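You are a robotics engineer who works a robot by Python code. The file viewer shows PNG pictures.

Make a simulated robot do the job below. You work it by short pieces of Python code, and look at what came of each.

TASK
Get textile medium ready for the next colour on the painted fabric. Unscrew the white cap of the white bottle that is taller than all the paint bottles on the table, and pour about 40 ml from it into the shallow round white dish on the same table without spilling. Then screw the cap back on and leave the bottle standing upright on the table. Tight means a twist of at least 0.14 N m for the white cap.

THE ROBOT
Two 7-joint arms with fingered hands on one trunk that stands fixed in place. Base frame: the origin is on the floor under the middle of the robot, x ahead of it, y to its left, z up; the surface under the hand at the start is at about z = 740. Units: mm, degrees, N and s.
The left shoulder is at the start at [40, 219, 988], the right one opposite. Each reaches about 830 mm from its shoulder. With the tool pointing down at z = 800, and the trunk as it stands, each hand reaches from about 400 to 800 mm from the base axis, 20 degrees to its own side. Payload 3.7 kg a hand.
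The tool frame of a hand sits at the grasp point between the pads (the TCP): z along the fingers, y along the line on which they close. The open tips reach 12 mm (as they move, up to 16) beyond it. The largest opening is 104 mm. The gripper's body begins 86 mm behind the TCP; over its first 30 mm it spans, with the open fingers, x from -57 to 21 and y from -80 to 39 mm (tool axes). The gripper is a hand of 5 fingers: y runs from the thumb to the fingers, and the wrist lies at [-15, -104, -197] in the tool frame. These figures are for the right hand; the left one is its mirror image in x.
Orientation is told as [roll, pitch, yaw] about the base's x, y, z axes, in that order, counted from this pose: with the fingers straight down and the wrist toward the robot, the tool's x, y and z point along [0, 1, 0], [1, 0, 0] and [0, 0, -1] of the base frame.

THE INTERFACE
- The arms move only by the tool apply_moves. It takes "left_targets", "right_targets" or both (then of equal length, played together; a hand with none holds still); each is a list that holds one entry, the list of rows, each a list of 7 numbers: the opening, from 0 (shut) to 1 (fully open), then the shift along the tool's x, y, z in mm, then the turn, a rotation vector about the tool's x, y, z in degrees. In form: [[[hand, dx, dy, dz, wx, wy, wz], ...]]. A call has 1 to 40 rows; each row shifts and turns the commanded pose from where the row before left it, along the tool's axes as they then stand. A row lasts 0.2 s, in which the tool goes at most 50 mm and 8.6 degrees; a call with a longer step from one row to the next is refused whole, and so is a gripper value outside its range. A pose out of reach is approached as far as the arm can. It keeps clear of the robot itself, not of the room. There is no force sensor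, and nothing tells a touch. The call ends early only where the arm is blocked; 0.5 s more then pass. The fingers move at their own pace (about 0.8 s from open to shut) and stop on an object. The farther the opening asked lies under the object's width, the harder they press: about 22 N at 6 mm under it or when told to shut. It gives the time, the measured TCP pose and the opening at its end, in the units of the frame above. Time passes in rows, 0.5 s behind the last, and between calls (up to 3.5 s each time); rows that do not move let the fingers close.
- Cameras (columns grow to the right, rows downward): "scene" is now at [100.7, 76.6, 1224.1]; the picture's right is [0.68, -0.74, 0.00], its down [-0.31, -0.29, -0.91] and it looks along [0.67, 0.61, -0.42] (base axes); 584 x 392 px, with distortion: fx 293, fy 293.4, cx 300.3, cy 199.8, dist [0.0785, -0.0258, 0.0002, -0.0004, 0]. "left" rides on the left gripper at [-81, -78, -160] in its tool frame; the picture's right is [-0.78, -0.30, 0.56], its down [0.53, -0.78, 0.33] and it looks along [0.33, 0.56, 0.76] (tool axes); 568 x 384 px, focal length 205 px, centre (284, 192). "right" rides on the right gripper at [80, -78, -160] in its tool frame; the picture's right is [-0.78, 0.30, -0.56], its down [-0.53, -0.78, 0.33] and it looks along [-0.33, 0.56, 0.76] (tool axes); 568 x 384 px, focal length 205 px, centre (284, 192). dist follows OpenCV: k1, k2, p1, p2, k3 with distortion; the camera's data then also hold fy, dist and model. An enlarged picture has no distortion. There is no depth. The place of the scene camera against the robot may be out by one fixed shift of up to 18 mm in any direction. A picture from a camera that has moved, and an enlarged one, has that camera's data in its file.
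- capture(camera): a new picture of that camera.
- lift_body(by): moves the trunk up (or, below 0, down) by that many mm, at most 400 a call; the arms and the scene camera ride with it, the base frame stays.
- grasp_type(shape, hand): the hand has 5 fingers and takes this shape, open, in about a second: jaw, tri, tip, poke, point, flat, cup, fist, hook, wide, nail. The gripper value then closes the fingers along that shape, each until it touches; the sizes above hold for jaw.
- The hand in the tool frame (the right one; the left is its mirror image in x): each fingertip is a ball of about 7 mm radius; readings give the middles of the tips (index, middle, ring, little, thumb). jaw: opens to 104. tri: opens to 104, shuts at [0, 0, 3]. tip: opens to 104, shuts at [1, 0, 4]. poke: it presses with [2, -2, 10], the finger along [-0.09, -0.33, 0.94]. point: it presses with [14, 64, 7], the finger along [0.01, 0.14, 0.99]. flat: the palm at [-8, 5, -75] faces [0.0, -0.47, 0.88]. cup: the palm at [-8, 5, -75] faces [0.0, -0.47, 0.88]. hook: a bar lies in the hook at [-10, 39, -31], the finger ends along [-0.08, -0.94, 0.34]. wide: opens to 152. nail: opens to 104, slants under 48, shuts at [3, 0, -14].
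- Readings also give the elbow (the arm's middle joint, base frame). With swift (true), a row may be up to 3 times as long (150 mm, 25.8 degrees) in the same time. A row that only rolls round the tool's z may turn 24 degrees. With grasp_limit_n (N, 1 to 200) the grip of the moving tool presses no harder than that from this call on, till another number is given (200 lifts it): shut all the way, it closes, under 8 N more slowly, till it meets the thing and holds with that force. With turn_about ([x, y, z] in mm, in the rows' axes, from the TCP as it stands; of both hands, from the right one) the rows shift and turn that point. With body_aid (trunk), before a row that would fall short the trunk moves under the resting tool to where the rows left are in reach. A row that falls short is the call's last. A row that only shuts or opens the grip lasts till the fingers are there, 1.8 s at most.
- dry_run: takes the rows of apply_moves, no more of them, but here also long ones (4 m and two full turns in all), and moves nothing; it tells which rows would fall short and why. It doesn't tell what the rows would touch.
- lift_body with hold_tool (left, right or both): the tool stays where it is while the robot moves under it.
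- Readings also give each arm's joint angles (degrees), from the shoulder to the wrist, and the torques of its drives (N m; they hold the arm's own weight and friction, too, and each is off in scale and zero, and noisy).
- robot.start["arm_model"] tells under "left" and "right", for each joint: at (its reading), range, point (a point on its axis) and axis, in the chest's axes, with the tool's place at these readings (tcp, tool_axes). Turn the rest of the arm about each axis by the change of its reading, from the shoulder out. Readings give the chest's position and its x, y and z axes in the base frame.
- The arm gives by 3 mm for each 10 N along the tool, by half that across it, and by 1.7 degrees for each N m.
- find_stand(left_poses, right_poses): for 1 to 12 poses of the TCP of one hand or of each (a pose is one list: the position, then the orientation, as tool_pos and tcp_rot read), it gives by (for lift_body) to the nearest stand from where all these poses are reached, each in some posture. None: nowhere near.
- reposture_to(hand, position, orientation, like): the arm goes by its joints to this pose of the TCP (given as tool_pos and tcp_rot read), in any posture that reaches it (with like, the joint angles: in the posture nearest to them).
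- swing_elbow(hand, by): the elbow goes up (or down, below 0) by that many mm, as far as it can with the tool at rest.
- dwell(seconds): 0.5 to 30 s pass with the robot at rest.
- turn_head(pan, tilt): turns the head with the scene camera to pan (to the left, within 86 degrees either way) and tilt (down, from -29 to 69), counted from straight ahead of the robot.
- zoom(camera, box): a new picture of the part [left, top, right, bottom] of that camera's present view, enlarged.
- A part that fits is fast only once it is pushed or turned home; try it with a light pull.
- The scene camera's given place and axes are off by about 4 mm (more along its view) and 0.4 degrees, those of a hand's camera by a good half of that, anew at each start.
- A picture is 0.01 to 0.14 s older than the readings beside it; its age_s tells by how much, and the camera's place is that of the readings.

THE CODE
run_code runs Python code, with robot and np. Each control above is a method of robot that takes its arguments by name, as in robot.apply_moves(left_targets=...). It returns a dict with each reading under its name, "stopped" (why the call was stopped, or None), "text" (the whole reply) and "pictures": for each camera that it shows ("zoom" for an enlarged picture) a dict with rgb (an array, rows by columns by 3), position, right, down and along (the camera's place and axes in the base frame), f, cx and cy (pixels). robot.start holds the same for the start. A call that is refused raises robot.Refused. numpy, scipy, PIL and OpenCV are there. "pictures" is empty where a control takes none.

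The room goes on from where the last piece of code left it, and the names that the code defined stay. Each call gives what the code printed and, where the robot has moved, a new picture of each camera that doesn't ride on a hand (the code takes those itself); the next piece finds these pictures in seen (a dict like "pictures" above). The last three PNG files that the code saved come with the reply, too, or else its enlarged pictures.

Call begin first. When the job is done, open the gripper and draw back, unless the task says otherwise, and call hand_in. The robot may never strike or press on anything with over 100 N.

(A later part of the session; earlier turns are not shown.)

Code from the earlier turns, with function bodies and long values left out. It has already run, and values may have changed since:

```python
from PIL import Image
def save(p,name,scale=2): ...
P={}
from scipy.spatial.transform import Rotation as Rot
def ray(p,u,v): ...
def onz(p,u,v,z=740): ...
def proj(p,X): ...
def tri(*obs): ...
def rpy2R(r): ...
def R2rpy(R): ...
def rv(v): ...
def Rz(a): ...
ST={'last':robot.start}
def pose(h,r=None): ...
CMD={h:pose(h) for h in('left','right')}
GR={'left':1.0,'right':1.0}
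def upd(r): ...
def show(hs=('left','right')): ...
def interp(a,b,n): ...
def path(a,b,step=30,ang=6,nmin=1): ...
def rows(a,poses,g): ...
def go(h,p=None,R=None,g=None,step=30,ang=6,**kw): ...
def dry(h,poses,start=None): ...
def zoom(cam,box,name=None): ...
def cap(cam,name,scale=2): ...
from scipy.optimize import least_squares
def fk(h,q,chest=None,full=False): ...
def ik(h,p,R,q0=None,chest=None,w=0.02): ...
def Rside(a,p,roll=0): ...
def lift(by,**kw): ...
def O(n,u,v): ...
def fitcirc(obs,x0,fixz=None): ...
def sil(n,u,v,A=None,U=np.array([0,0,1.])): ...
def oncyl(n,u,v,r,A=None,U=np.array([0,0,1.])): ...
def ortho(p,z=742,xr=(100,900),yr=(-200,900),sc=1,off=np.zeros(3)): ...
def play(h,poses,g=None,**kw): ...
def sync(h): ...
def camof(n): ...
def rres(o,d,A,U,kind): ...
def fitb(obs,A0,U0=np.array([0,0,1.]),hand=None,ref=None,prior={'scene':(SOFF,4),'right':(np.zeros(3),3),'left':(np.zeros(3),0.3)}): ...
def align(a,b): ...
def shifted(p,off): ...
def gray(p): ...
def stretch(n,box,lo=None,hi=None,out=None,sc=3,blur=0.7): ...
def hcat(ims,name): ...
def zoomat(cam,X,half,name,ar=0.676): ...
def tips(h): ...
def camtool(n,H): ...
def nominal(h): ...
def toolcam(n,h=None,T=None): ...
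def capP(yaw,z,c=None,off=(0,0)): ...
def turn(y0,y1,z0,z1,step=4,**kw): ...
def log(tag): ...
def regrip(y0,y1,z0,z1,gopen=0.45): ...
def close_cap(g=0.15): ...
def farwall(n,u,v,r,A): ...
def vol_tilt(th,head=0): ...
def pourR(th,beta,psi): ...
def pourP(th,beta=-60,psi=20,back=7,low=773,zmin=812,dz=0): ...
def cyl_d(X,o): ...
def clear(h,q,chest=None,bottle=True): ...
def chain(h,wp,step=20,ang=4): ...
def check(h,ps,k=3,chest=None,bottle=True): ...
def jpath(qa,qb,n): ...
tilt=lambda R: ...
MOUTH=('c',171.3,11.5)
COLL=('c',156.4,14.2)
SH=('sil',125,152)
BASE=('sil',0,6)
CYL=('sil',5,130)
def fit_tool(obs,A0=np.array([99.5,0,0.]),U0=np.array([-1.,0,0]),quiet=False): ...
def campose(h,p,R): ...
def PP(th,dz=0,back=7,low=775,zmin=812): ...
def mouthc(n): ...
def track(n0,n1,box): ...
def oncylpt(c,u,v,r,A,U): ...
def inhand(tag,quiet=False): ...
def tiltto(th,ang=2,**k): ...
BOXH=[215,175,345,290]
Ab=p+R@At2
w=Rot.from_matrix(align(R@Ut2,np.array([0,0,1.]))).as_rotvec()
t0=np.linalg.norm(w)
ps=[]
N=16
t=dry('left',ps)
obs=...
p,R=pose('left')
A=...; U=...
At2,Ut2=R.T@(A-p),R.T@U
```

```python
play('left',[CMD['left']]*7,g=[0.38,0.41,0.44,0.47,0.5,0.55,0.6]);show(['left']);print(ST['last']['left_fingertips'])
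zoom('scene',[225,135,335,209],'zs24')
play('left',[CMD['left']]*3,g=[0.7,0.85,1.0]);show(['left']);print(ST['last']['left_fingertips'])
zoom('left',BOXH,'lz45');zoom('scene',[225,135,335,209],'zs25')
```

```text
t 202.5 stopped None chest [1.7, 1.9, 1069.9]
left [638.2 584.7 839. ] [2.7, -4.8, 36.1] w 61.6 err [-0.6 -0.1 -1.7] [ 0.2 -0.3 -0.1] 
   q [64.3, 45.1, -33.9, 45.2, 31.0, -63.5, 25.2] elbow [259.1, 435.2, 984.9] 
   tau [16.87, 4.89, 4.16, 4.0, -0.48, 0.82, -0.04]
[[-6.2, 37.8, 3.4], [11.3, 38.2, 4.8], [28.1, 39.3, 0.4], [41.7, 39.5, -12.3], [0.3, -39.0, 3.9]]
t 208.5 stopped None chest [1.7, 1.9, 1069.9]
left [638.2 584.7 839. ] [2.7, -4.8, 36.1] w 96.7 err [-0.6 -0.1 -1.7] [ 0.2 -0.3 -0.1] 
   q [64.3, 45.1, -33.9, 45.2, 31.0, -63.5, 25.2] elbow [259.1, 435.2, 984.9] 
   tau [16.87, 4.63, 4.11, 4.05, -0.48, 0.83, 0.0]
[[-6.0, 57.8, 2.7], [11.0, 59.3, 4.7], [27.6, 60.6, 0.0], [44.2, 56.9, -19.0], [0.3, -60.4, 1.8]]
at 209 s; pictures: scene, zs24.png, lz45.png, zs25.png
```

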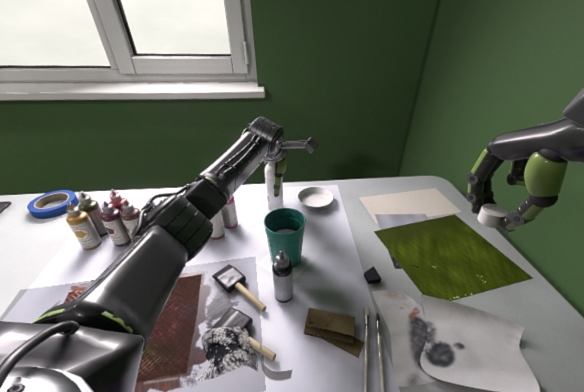

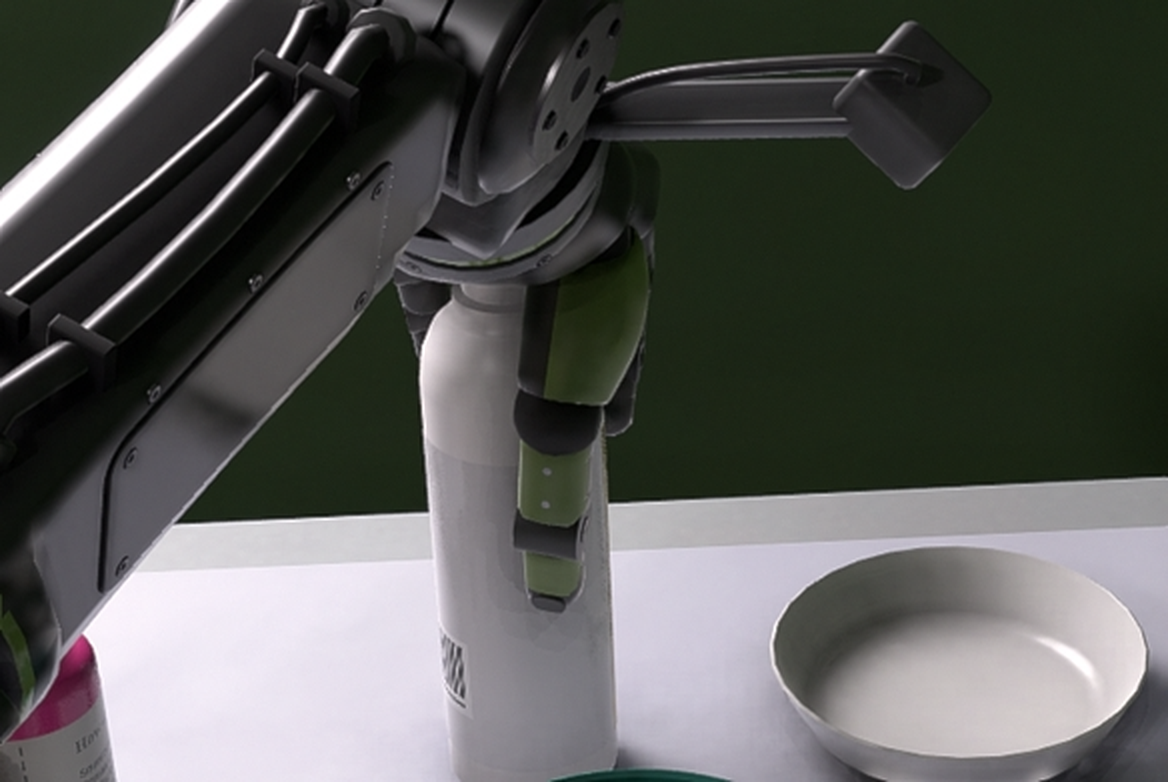

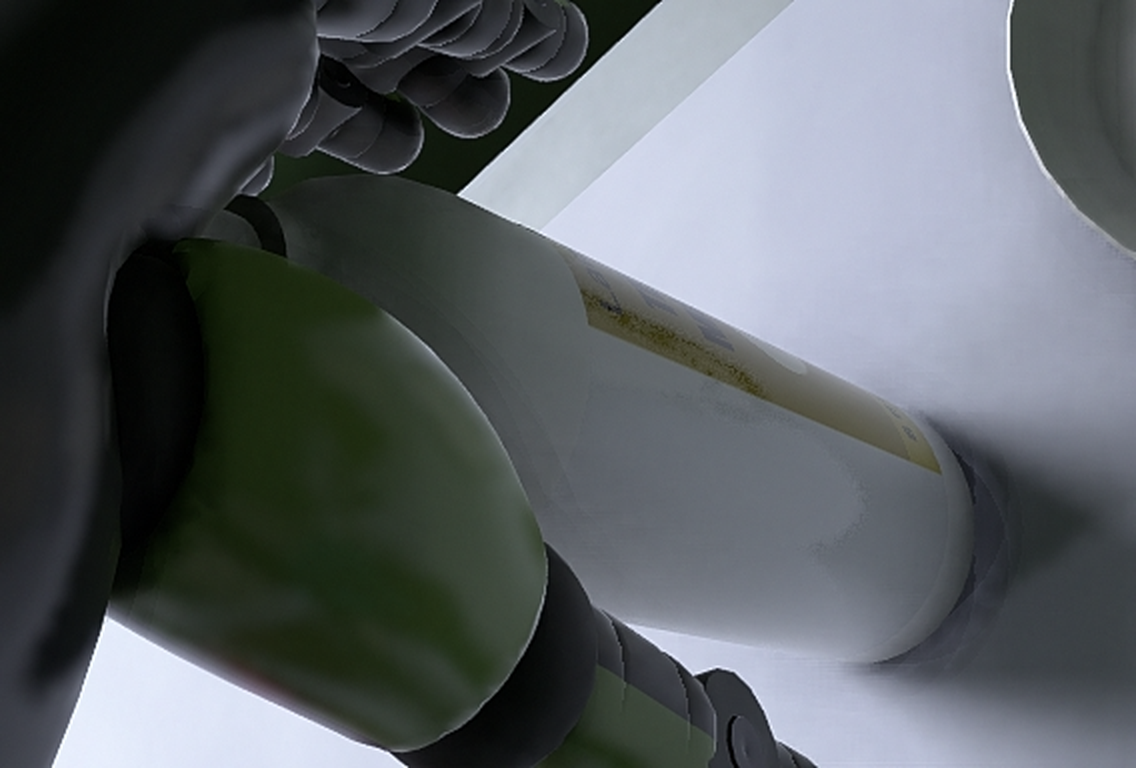

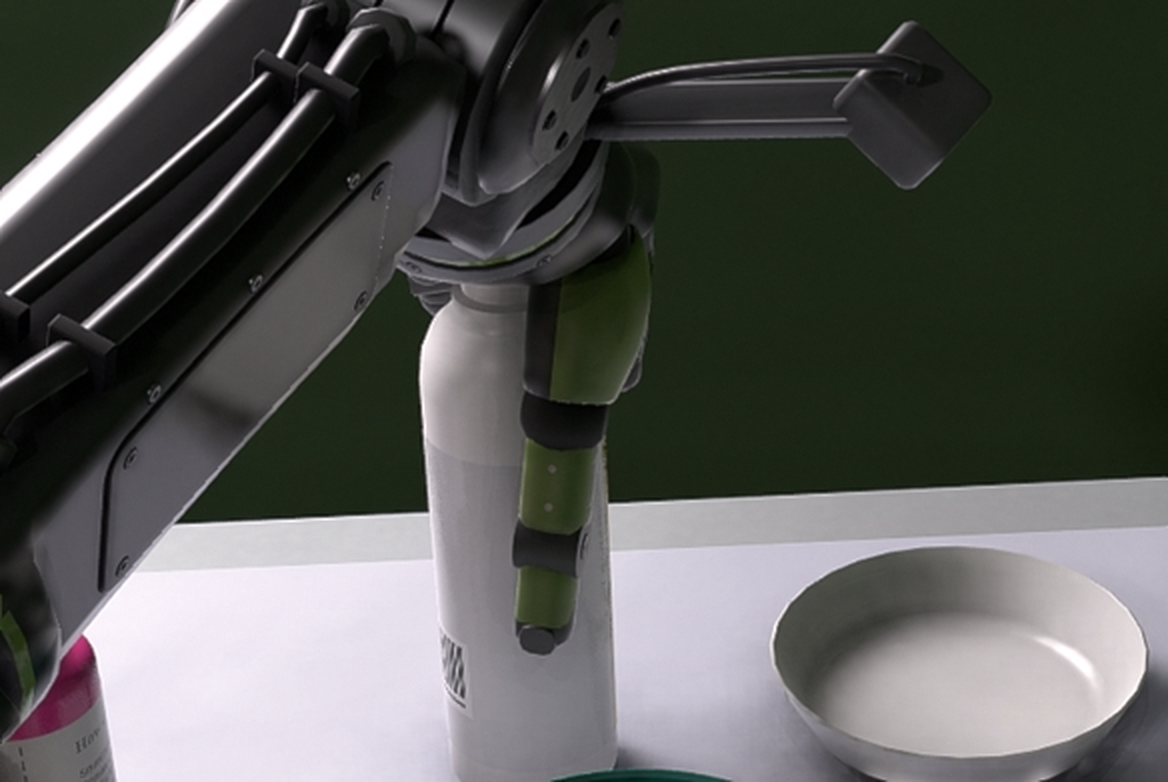

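```python
p,R=CMD['left']
ps=chain('left',[(p+[-4,3,40],R),(p+[-6,6,105],R)],12);t=dry('left',ps);print(t[:120])
if t.startswith('every'):
    play('left',ps);show(['left'])
    B1=np.array([628.5,598.5])
    zoomat('left',np.r_[B1,880],70,'lb5');zoom('scene',[215,125,345,213],'zs26')
```

```text
every row is in reach
left fingertips at the last pose, as now bent (base frame): [[682.0, 621.0, 946.0], [673.0, 636.0,
t 213.6 stopped None chest [1.7, 1.8, 1069.9]
left [632.7 592.  944.5] [2.7, -4.6, 36.3] w 96.7 err [-0.1  1.2 -1.2] [ 0.1 -0.1  0.1] 
   q [76.5, 45.5, -33.3, 44.7, 30.2, -74.4, 19.3] elbow [264.5, 439.8, 1033.2] 
   tau [16.62, 2.27, 3.64, 4.59, -0.53, 0.92, 0.02]
at 214 s; pictures: scene, lb5.png, zs26.png
```

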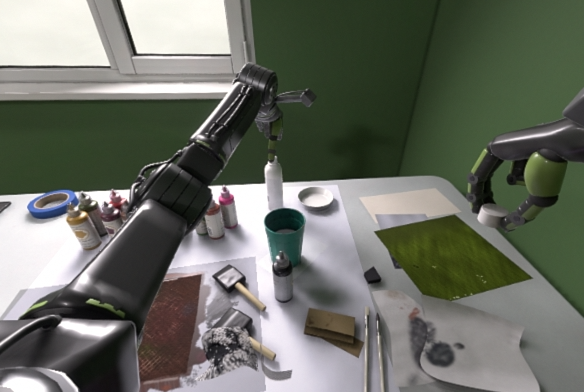

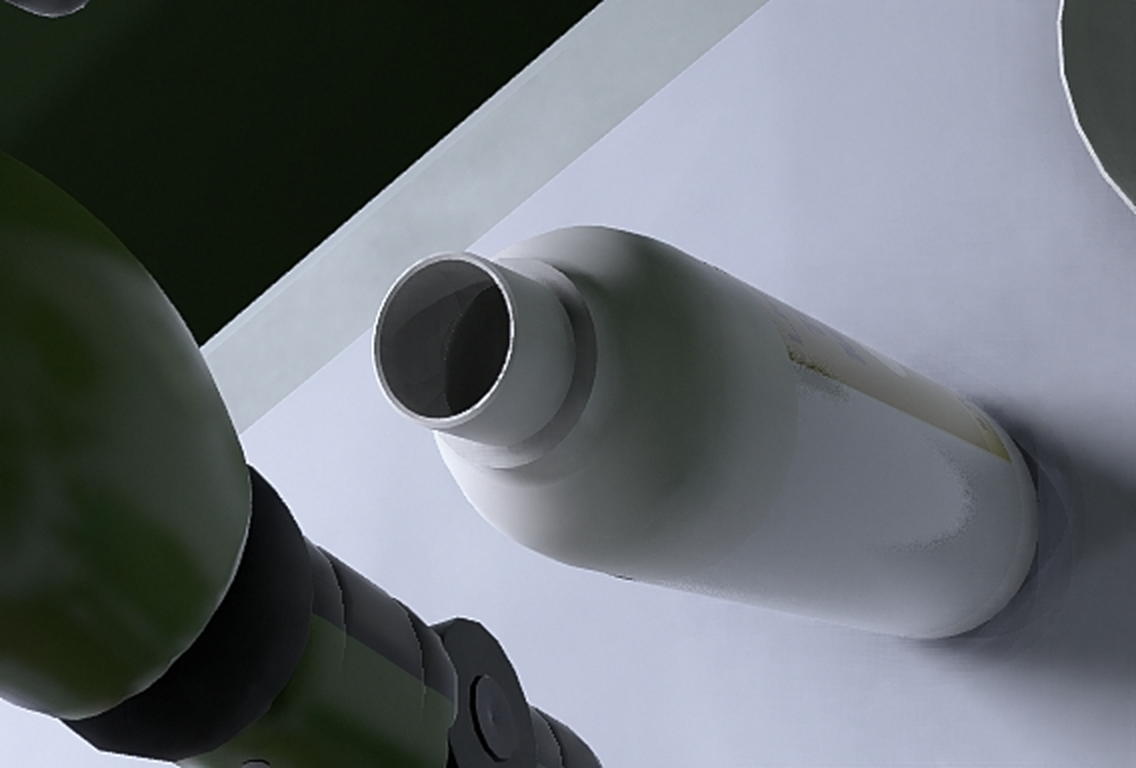

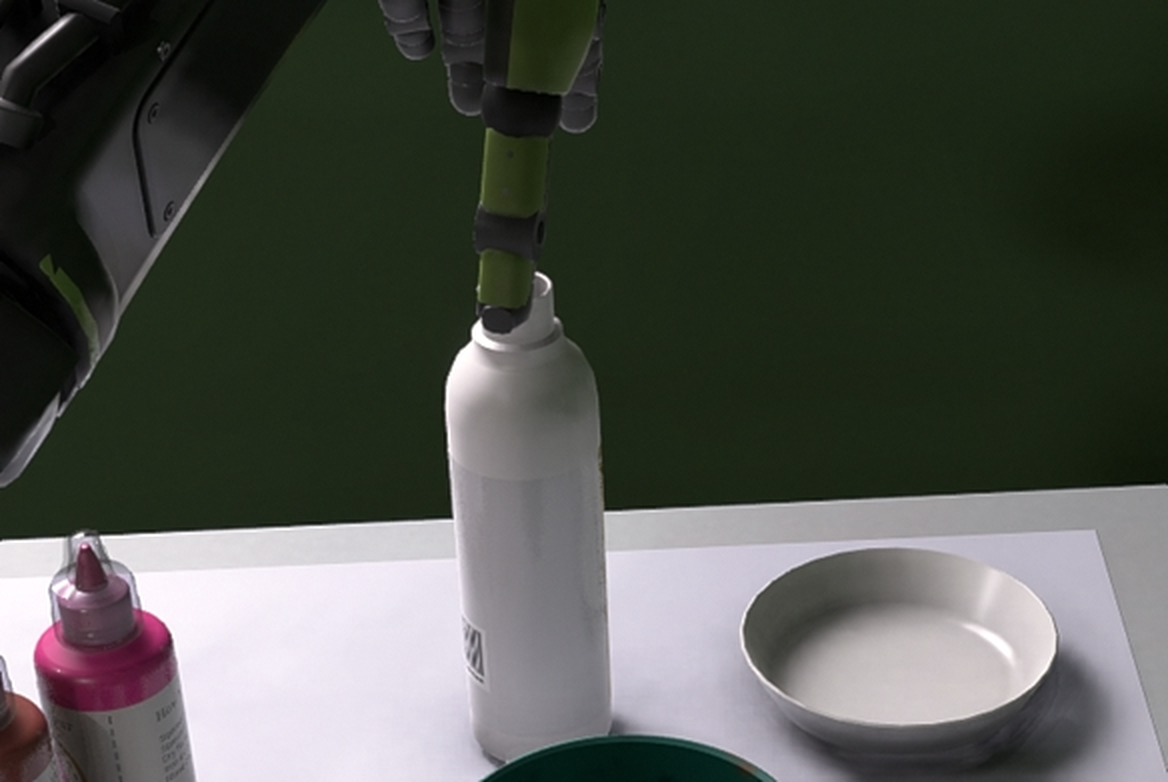

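```python
go('left',CMD['left'][0]+[-30,-15,50],step=20)
go('left',[540,500,1060],Rside(-15,20),step=25,ang=6);show(['left'])
ims=[]
for sh in('cup','fist'):
    r=upd(robot.grasp_type(shape=sh,hand='left'));print(sh,'open',r['left_fingertips']);GR['left']=1.0
    for g in(0.6,0.3,0.0):
        r=play('left',[CMD['left']]*2,g=g);print(sh,g,r['left_grip_width'],r['left_fingertips'])
        if sh=='cup' or g==0.6:
            u,v=proj(robot.capture(camera='scene')['pictures']['scene'],CMD['left'][0]-50*CMD['left'][1][:,2])
            ims.append(robot.zoom(camera='scene',box=[float(u-60),float(v-45),float(u+60),float(v+45)])['pictures']['zoom']['rgb'].astype(np.uint8))
Image.fromarray(np.vstack([np.hstack(ims[:2]),np.hstack(ims[2:4])])).save('a.png')
r=upd(robot.grasp_type(shape='tri',hand='left'));GR['left']=1.0;print(r['left_fingertips'])
```

```text
t 221.2 stopped None chest [0.8, 2.4, 1071.8]
left [ 538.5  500.6 1056.3] [-70.1, -0.1, 74.7] w 96.7 err [-1.5  0.6 -3.7] [ 0.1 -0.1 -0.3] 
   q [18.8, 55.2, 16.8, 113.6, 27.4, -69.7, 105.2] elbow [116.6, 479.7, 911.1] 
   tau [9.91, 10.44, 5.03, 2.5, -0.7, 1.18, -0.15]
cup open [[-17.6, 95.4, -23.0], [8.8, 105.5, -20.3], [37.1, 96.8, -22.4], [62.1, 73.7, -36.8], [-56.2, 35.3, -30.6]]
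cup 0.6 35.3 [[-18.2, 87.0, -15.5], [8.8, 97.7, -11.0], [36.3, 88.3, -15.5], [62.3, 68.0, -30.4], [-54.6, 41.6, -34.3]]
cup 0.3 18.4 [[-15.9, 75.3, -7.0], [8.5, 83.2, -0.6], [35.3, 76.9, -5.4], [58.7, 56.1, -22.3], [-54.6, 41.6, -34.3]]
cup 0.0 0.0 [[-10.0, 34.6, 1.3], [8.9, 37.0, 7.7], [29.8, 31.3, 2.8], [49.8, 22.4, -15.2], [-53.8, 41.1, -35.1]]
fist open [[-5.5, -4.4, -56.6], [10.5, -7.9, -51.2], [24.8, -9.3, -60.9], [38.4, -11.4, -61.8], [-21.3, 20.9, -20.0]]
fist 0.6 0.0 [[-4.9, -4.5, -58.4], [10.1, -6.2, -56.4], [24.5, -10.0, -62.2], [37.7, -10.1, -66.8], [-18.4, 18.2, -21.0]]
fist 0.3 0.0 [[-4.9, -4.5, -58.4], [10.1, -6.2, -56.4], [24.5, -10.0, -62.2], [37.7, -10.1, -66.8], [-18.4, 18.2, -21.0]]
fist 0.0 0.0 [[-4.9, -4.5, -58.4], [10.1, -6.2, -56.4], [24.5, -10.0, -62.2], [37.7, -10.1, -66.8], [-18.4, 18.2, -21.0]]
[[-8.8, 55.7, 4.0], [9.0, 54.5, 4.1], [24.4, -8.2, -56.7], [35.7, -9.6, -62.5], [-2.2, -54.5, 2.7]]
at 241 s; pictures: scene, a.png
```

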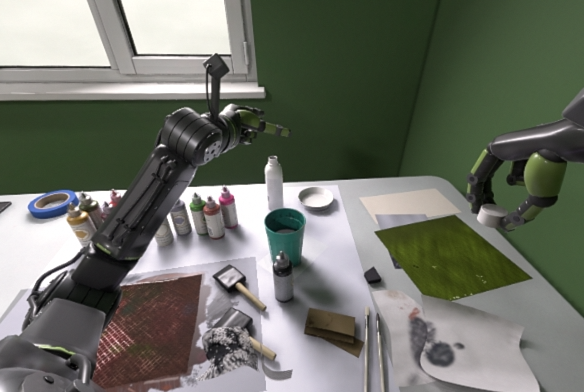

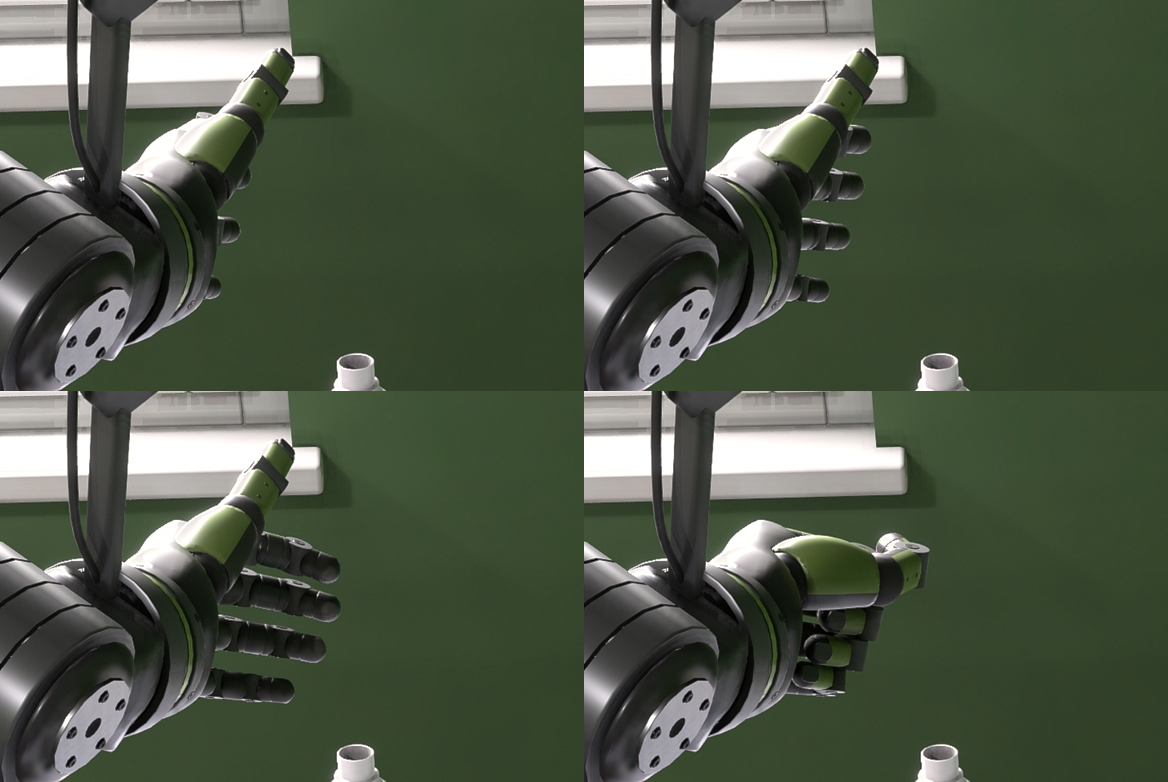

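```python
obs=[('lb5',MOUTH,[(450,251),(373,340),(400,410),(450,422),(515,335),(495,272)]),('lb5',COLL,[(597,350),(560,440),(500,467)]),('lb5',CYL,[(720,270),(850,336),(950,390),(640,581),(800,613),(900,633)]),('lb5',BASE,[(1038,520),(1020,585),(960,636)])]
A,U=fitb(obs,np.r_[B1,741.5]);B1=(A+100*U)[:2];print(B1)
r=upd(robot.swing_elbow(hand='left',by=110));show(['left']);sync('left')
aG=0;RG2=Rside(aG,45);pG2=np.r_[B1,854]+np.array([-2.5*np.cos(np.radians(45))+0.5,0,0])
ps=chain('left',[(pG2-130*RG2[:,2]+[0,0,30],RG2),(pG2-90*RG2[:,2],RG2)],20,4);print(dry('left',ps+[(pG2,RG2)])[:100])
play('left',ps,g=1.0);show(['left']);print(clear('left',ST['last']['left_joint angles'],bottle=False),ST['last']['left_fingertips'])
zoomat('left',np.r_[B1,860],70,'lb6')
```

```text
res [-0.   0.1 -0.3 -0.4 -0.3 -0.4  0.3  0.1  0.2  0.   0.2 -0.1  0.2 -0.2 -0.5 -0.1 -0.1  0.7] {'left': array([-0., -0.,  0.])}
base [629.  598.9 738.8] U*100 [ -0.1   0.6 100. ] tilt 0.3 top [628.8 600.  914.8]
[628.9 599.5]
t 244.4 stopped None chest [2.7, 1.1, 1072.0]
left [ 538.4  501.1 1056.4] [-70.0, 0.1, 75.1] w 103.0 err [-1.6  1.1 -3.6] [-0.1  0.   0.1] 
   q [79.0, -12.2, 71.6, 113.6, -16.0, -81.7, 10.0] elbow [349.4, 171.3, 1017.5] 
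   tau [15.11, -0.1, -5.84, 0.23, 0.93, 0.6, -0.03]
every row is in reach
left fingertips at the last pose, as now bent (base frame): [[637.0, 658.0, 86
t 248.0 stopped None chest [2.8, 1.5, 1072.1]
left [565.  600.2 919.6] [-45.4, -0.1, 89.7] w 103.0 err [1.  0.7 2. ] [ 0.1 -0.4 -0.3] 
   q [58.4, 2.7, 56.2, 89.3, -29.7, -67.6, 35.0] elbow [311.1, 251.4, 916.3] 
   tau [16.3, 4.02, -4.1, 3.51, 0.18, 0.96, -0.1]
(23, 'fing', 'pink') [[-8.4, 58.0, 2.9], [9.6, 58.6, 3.8], [25.4, -6.9, -56.2], [36.3, -8.0, -61.4], [0.4, -60.2, 2.1]]
at 248 s; pictures: scene, lb6.png
```

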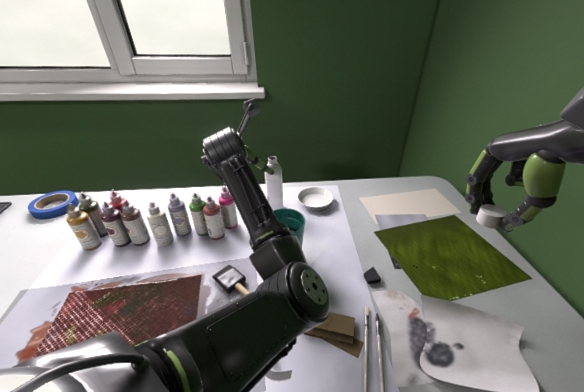

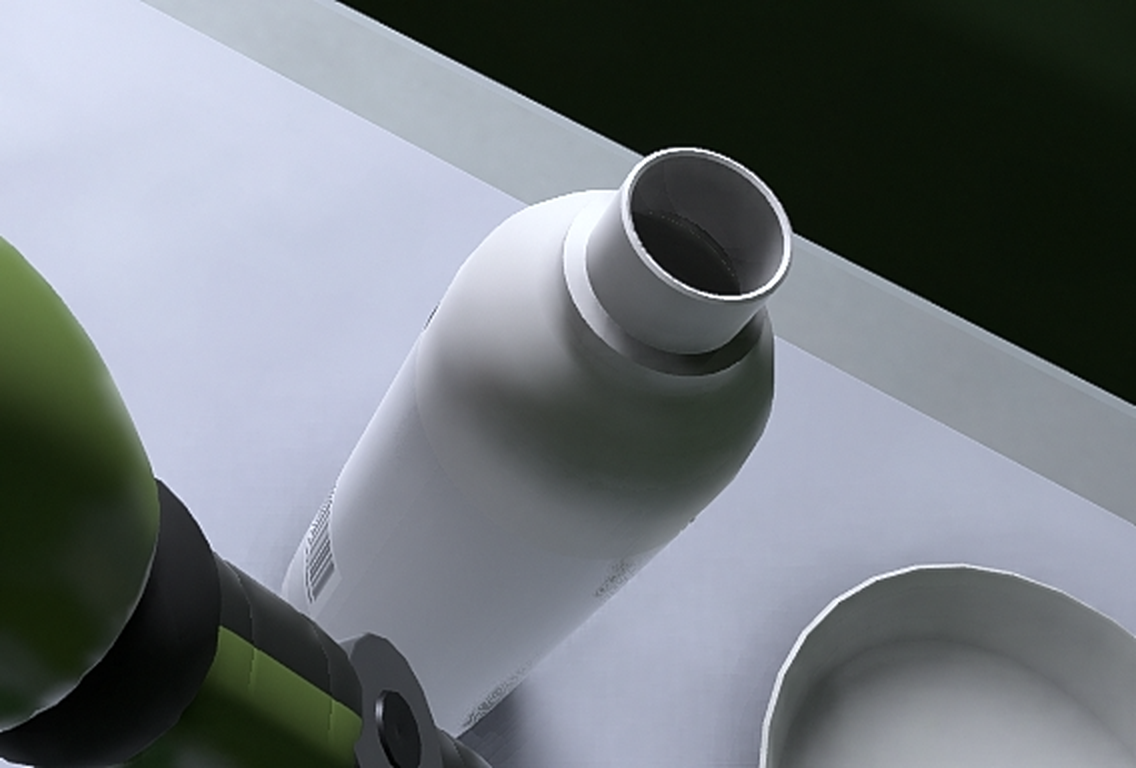

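```python
go('left',pG2-170*RG2[:,2]+[0,-20,40],step=20);show(['left'])
go('left',[520,540,1060],step=20);show(['left'])
r=lift(140);show()
p,R=pose('left');qt,e1,e2=ik('left',p,R,q0=[55,80,-45,95,35,-75,115]);print(qt,e1)
qn=np.array(ST['last']['left_joint angles'])
for i in range(7):
    q=qn+(qt-qn)*i/6;pp,_,pts,_=fk('left',q,full=True);print(pp,pts[3],clear('left',q,bottle=False))
```

```text
t 249.7 stopped None chest [2.5, 1.6, 1072.3]
left [ 506.8  581.  1016.8] [-45.3, -0.2, 89.8] w 103.0 err [-0.6  1.5  2.6] [ 0.2 -0.3 -0.2] 
   q [60.9, 7.5, 45.6, 103.1, -30.0, -89.2, 34.8] elbow [322.3, 272.8, 931.6] 
   tau [15.38, 2.98, -3.13, 2.63, 0.27, 1.03, -0.09]
t 251.0 stopped None chest [2.7, 1.3, 1072.2]
left [ 520.   539.5 1061. ] [-45.2, -0.1, 89.7] w 103.0 err [ 0.  -0.5  1. ] [ 0.1 -0.2 -0.3] 
   q [62.3, 9.6, 34.0, 103.7, -31.4, -97.7, 42.9] elbow [320.8, 282.7, 941.8] 
   tau [15.64, 3.2, -1.95, 2.67, 0.23, 1.07, -0.14]
t 253.3 stopped None chest [4.2, 1.4, 1211.4]
left [ 521.   540.5 1200.6] [-45.3, -0.1, 89.7] w 103.0 err [0. 0. 0.] [0. 0. 0.] 
   q [62.2, 9.9, 33.7, 104.0, -31.1, -98.1, 43.0] elbow [323.4, 282.9, 1081.2] 
   tau [16.03, 3.27, -2.7, 2.4, 0.05, 1.0, -0.1]
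right [ 498.9   72.1 1195.8] [-0.1, 0.1, 55.3] w 23.9 err [0. 0. 0.] [0. 0. 0.] 
   q [100.6, 13.1, -70.2, 81.8, 87.3, -77.5, 15.5] elbow [347.1, -272.6, 1275.2] 
   tau [14.21, -0.46, 7.59, -0.87, -0.07, 0.62, -0.12]
[ 65.8  77.3 -38.9 103.7  39.8 -91.1 116. ] 0.0022805531724071695
[ 520.7  538.1 1202.4] [ 326.2  284.1 1081. ] (168, 'fore', 'black')
[ 531.2  538.1 1288.3] [ 313.   339.9 1093.7] (175, 'fore', 'black')
[ 541.7  519.1 1339.7] [ 290.6  391.3 1109.7] (199, 'fore', 'black')
[ 553.1  498.3 1350.8] [ 259.7  436.7 1128.3] (236, 'fore', 'black')
[ 559.9  491.2 1324.5] [ 221.1  475.  1148.8] (282, 'fore', 'black')
[ 552.4  505.6 1270.3] [ 175.9  504.9 1170.4] (326, 'fore', 'cream')
[ 521.   540.5 1200.6] [ 125.3  525.4 1192.4] (305, 'fing', 'pink')
at 253 s; pictures: scene
```

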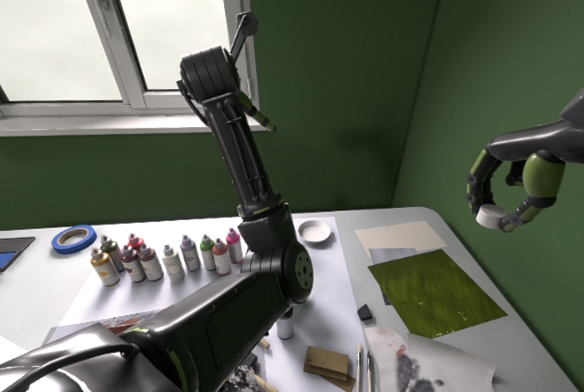

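```python
r=upd(robot.reposture_to(hand='left',position=p.tolist(),orientation=R2rpy(R).tolist(),like=qt.tolist()));sync('left');show(['left'])
print({k:v for k,v in r.items() if k not in robot.start})
upd(robot.turn_head(pan=45,tilt=45));s=cap('scene','s7')
Image.fromarray(np.hstack([ortho(P['s5'],off=np.array([11,-5,0]),xr=(100,800),yr=(0,700),sc=0.9),ortho(s,off=np.array([11,-5,0]),xr=(100,800),yr=(0,700),sc=0.9)])).save('map.png')
```

```text
t 256.1 stopped None chest [2.7, 2.2, 1214.6]
left [ 520.1  541.3 1200.4] [-45.2, 0.1, 89.7] w 103.0 err [0. 0. 0.] [0. 0. 0.] 
   q [63.1, 75.8, -35.2, 103.6, 38.6, -92.4, 115.0] elbow [126.9, 523.8, 1189.8] 
   tau [10.05, 5.09, 6.61, 0.43, -1.06, 0.65, -0.1]
{}
at 257 s; pictures: scene, s7.png, map.png
```

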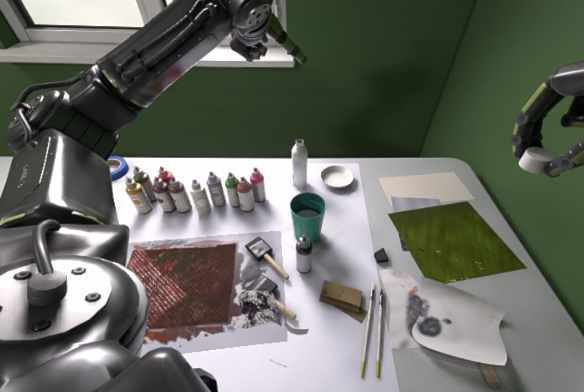

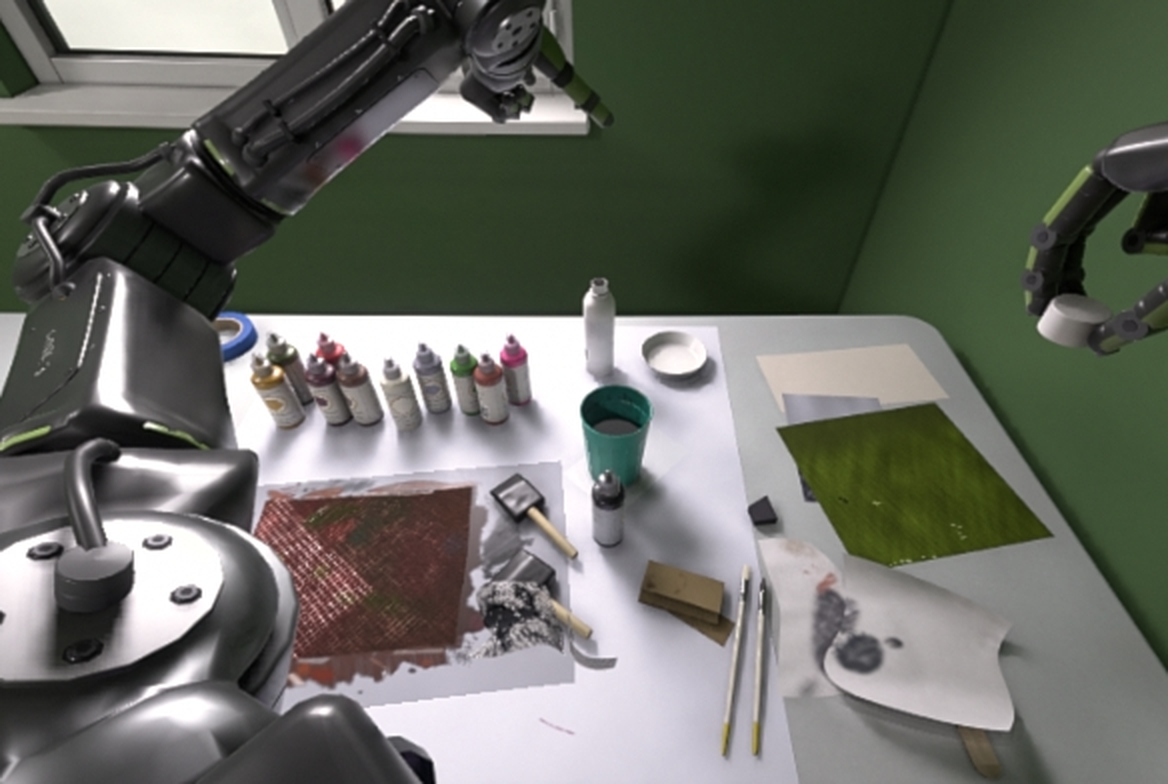

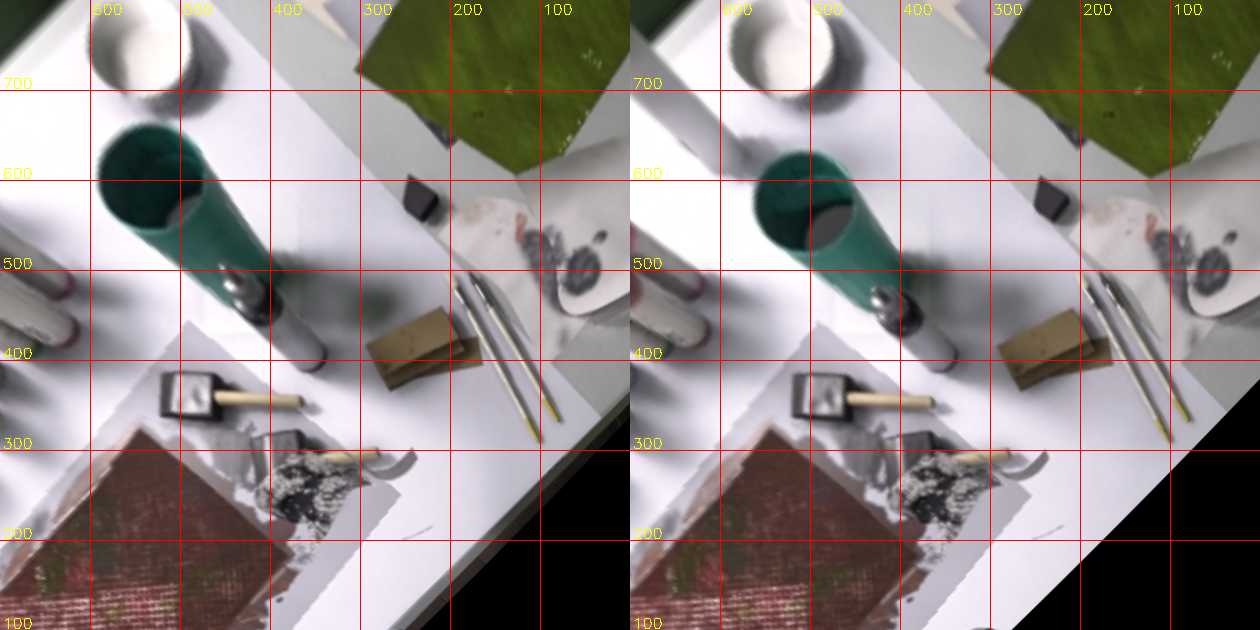

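```python
def safe(h,ps,k=5,thr=15,bottle=False,g=None):
    for i in range(0,len(ps),k):
        play(h,ps[i:i+k],g=g);c=clear(h,ST['last'][h+'_joint angles'],bottle=bottle)
        print(CMD[h][0],ST['last'][h+'_elbow'],c)
        if c[0]<thr: raise RuntimeError('close')
aG=4;RG2=Rside(aG,45);hz=np.array([np.cos(np.radians(aG)),np.sin(np.radians(aG)),0]);pG2=np.r_[B1,854]-1.3*hz
ps=chain('left',[(pG2-110*RG2[:,2]+[0,0,50],RG2),(pG2-70*RG2[:,2]+[0,0,12],RG2)],22,4);t=dry('left',ps+[(pG2,RG2)]);print(t[:100])
if t.startswith('every'):
    safe('left',ps);show(['left'])
    zoomat('left',np.r_[B1,860],70,'lb7')
```

```text
every row is in reach
left fingertips at the last pose, as now bent (base frame): [[633.0, 658.0, 85
[ 533.7  565.3 1101. ] [103.9, 527.0, 1176.3] (206, 'fing', 'pink')
[ 547.3  589.2 1001.7] [112.4, 525.1, 1151.6] (106, 'fing', 'pink')
[578.2 596.  915.5] [143.0, 498.6, 1100.9] (23, 'fing', 'pink')
t 261.8 stopped None chest [2.7, 2.5, 1211.9]
left [579.8 595.9 915.6] [-45.2, 0.1, 93.9] w 103.0 err [ 1.6 -0.1  0.1] [-0.1 -0.2 -0.1] 
   q [38.8, 64.0, -47.7, 77.8, 15.7, -58.2, 138.7] elbow [143.0, 498.6, 1100.9] 
   tau [11.26, 9.94, 7.13, 1.97, -0.97, 0.2, -0.05]
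at 262 s; pictures: scene, lb7.png
```

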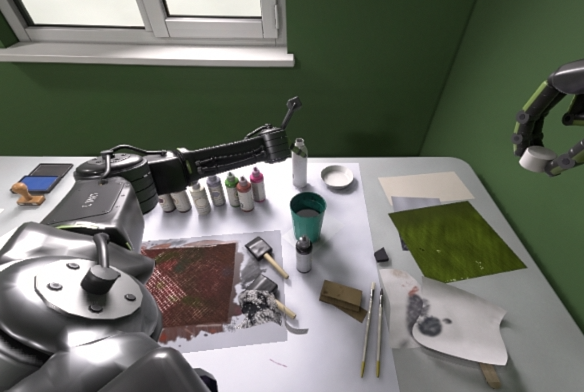

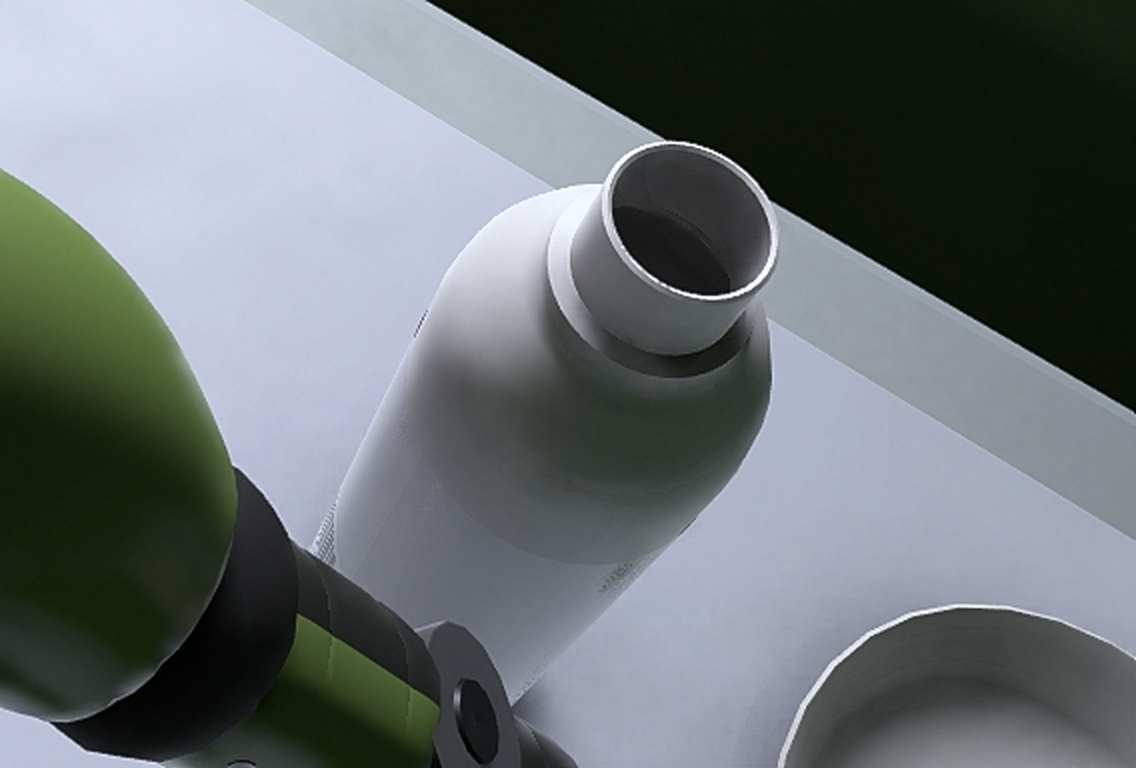

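```python
safe('left',chain('left',[(pG2-30*RG2[:,2]+[0,0,8],RG2),(pG2,RG2)],8),k=4,thr=10);show(['left'])
zoom('left',[240,160,340,270],'lz46')
```

```text
[597.  597.3 894. ] [165.8, 484.2, 1093.9] (15, 'fing', 'pink')
[614.9 598.5 871.5] [188.4, 465.7, 1078.1] (22, 'fing', 'pink')
[627.6 599.4 854. ] [204.0, 451.2, 1065.9] (31, 'fing', 'pink')
t 265.3 stopped None chest [4.2, 1.5, 1213.8]
left [629.2 600.2 854. ] [-45.2, -0.1, 93.9] w 103.0 err [1.6 0.8 0. ] [ 0.1 -0.2 -0.1] 
   q [44.8, 49.4, -50.7, 53.1, 9.6, -46.9, 136.8] elbow [204.0, 451.2, 1065.9] 
   tau [14.47, 7.27, 5.39, 1.59, -0.9, 0.37, -0.06]
at 265 s; pictures: scene, lz46.png
```

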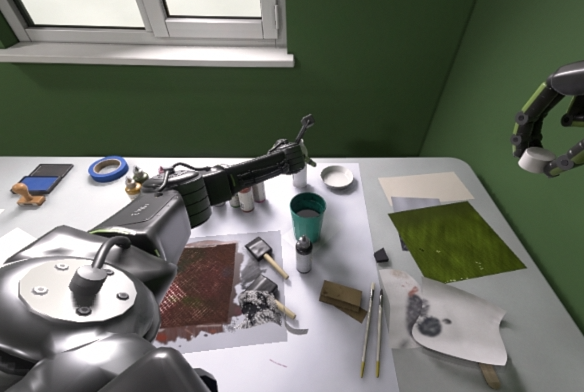

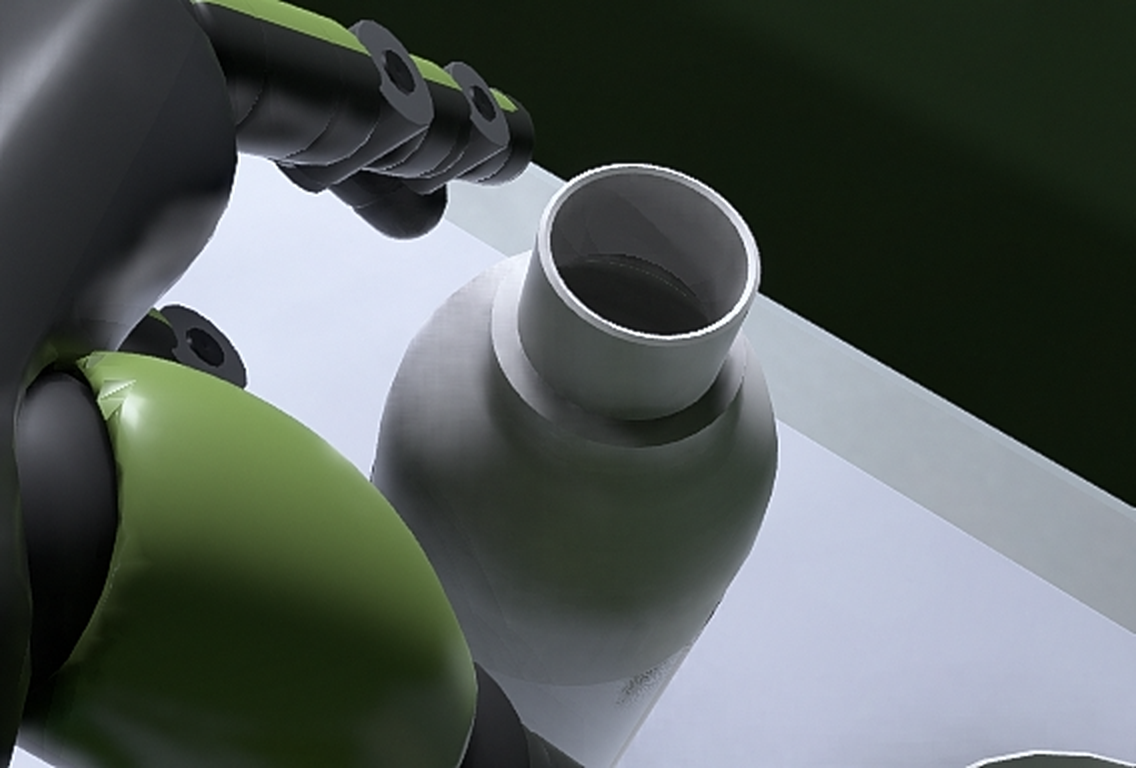

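```python
def fit_up(obs,A0):
    # bottle known to stand upright: fit its base point in the left tool frame
    U=pose('left')[1].T@np.array([0,0,1.]);L=[(k,)+ray(toolcam(n),u/2,v/2) for n,k,pts in obs for u,v in pts]
    s=least_squares(lambda x:[rres(o,d,x,U,k) for k,o,d in L],A0);print('res',s.fun.round(1));return s.x,U
R=pose('left')[1]
At3,Ut3=fit_up([('lz46',MOUTH,[(630,163),(540,235),(590,320),(680,343),(761,270),(725,200)]),('lz46',COLL,[(492,320),(640,447),(742,375)]),('lz46',CYL,[(690,650),(625,750)]),('lz46',SH,[(778,450),(385,400)])],R.T@np.array([0,0,-112.]))
c=np.array([0,0,3.3]);d=At3-c;d-=Ut3*(d@Ut3);print('offset of axis from pinch (tool)',d,'h',-(At3-c)@Ut3)
if np.linalg.norm(d)<8:
    go('left',CMD['left'][0]+R@d,g=0.62)
    play('left',[CMD['left']]*7,g=[0.56,0.52,0.49,0.46,0.42,0.38,0.33]);show(['left']);print(ST['last']['left_fingertips'])
    zoom('left',[240,160,340,270],'lz47')
    go('left',CMD['left'][0]+[0,0,10],step=3);show(['left']);print(ST['last']['left_fingertips'])
    zoom('left',[240,160,340,270],'lz48');zoomat('right',np.r_[B1,820],55,'rz9')
    print(track('lz47','lz48',[520,140,760,350]))
```

```text
res [ 0.1 -0.1 -0.  -0.1  0.1 -0.   0.   0.2 -0.1  0.  -0.1  0.2 -0.1]
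offset of axis from pinch (tool) [ 2.2 -2.8 -2.2] h 111.60874485948355
t 268.4 stopped None chest [4.1, 1.5, 1213.8]
left [627.1 596.5 855.4] [-45.2, 0.0, 93.9] w 40.3 err [2.4 0.1 1.4] [ 0.  -0.2 -0.1] 
   q [44.2, 49.8, -50.5, 54.7, 9.4, -47.8, 137.4] elbow [199.3, 450.5, 1067.7] 
   tau [14.72, 8.78, 5.7, 1.83, -0.97, 0.29, -0.06]
[[-9.0, 28.4, 3.8], [9.6, 28.5, 2.4], [25.7, -7.0, -63.6], [35.8, -6.6, -69.3], [-0.4, -26.4, 3.1]]
t 269.6 stopped None chest [4.3, 1.8, 1213.8]
left [625.6 598.  865.2] [-45.1, 0.0, 93.8] w 39.4 err [0.9 1.6 1.2] [ 0.  -0.1 -0.2] 
   q [44.2, 51.0, -50.1, 56.9, 10.3, -49.3, 136.6] elbow [198.2, 457.8, 1068.8] 
   tau [15.6, 8.37, 5.81, 1.84, -1.14, 0.51, -0.01]
[[-9.0, 28.4, 3.8], [9.8, 28.6, 4.1], [25.5, -3.8, -66.2], [36.9, -5.2, -70.9], [-0.4, -26.4, 3.1]]
(array([-16. ,   6.6], dtype=float32), 0.81)
at 270 s; pictures: scene, lz47.png, lz48.png, rz9.png
```

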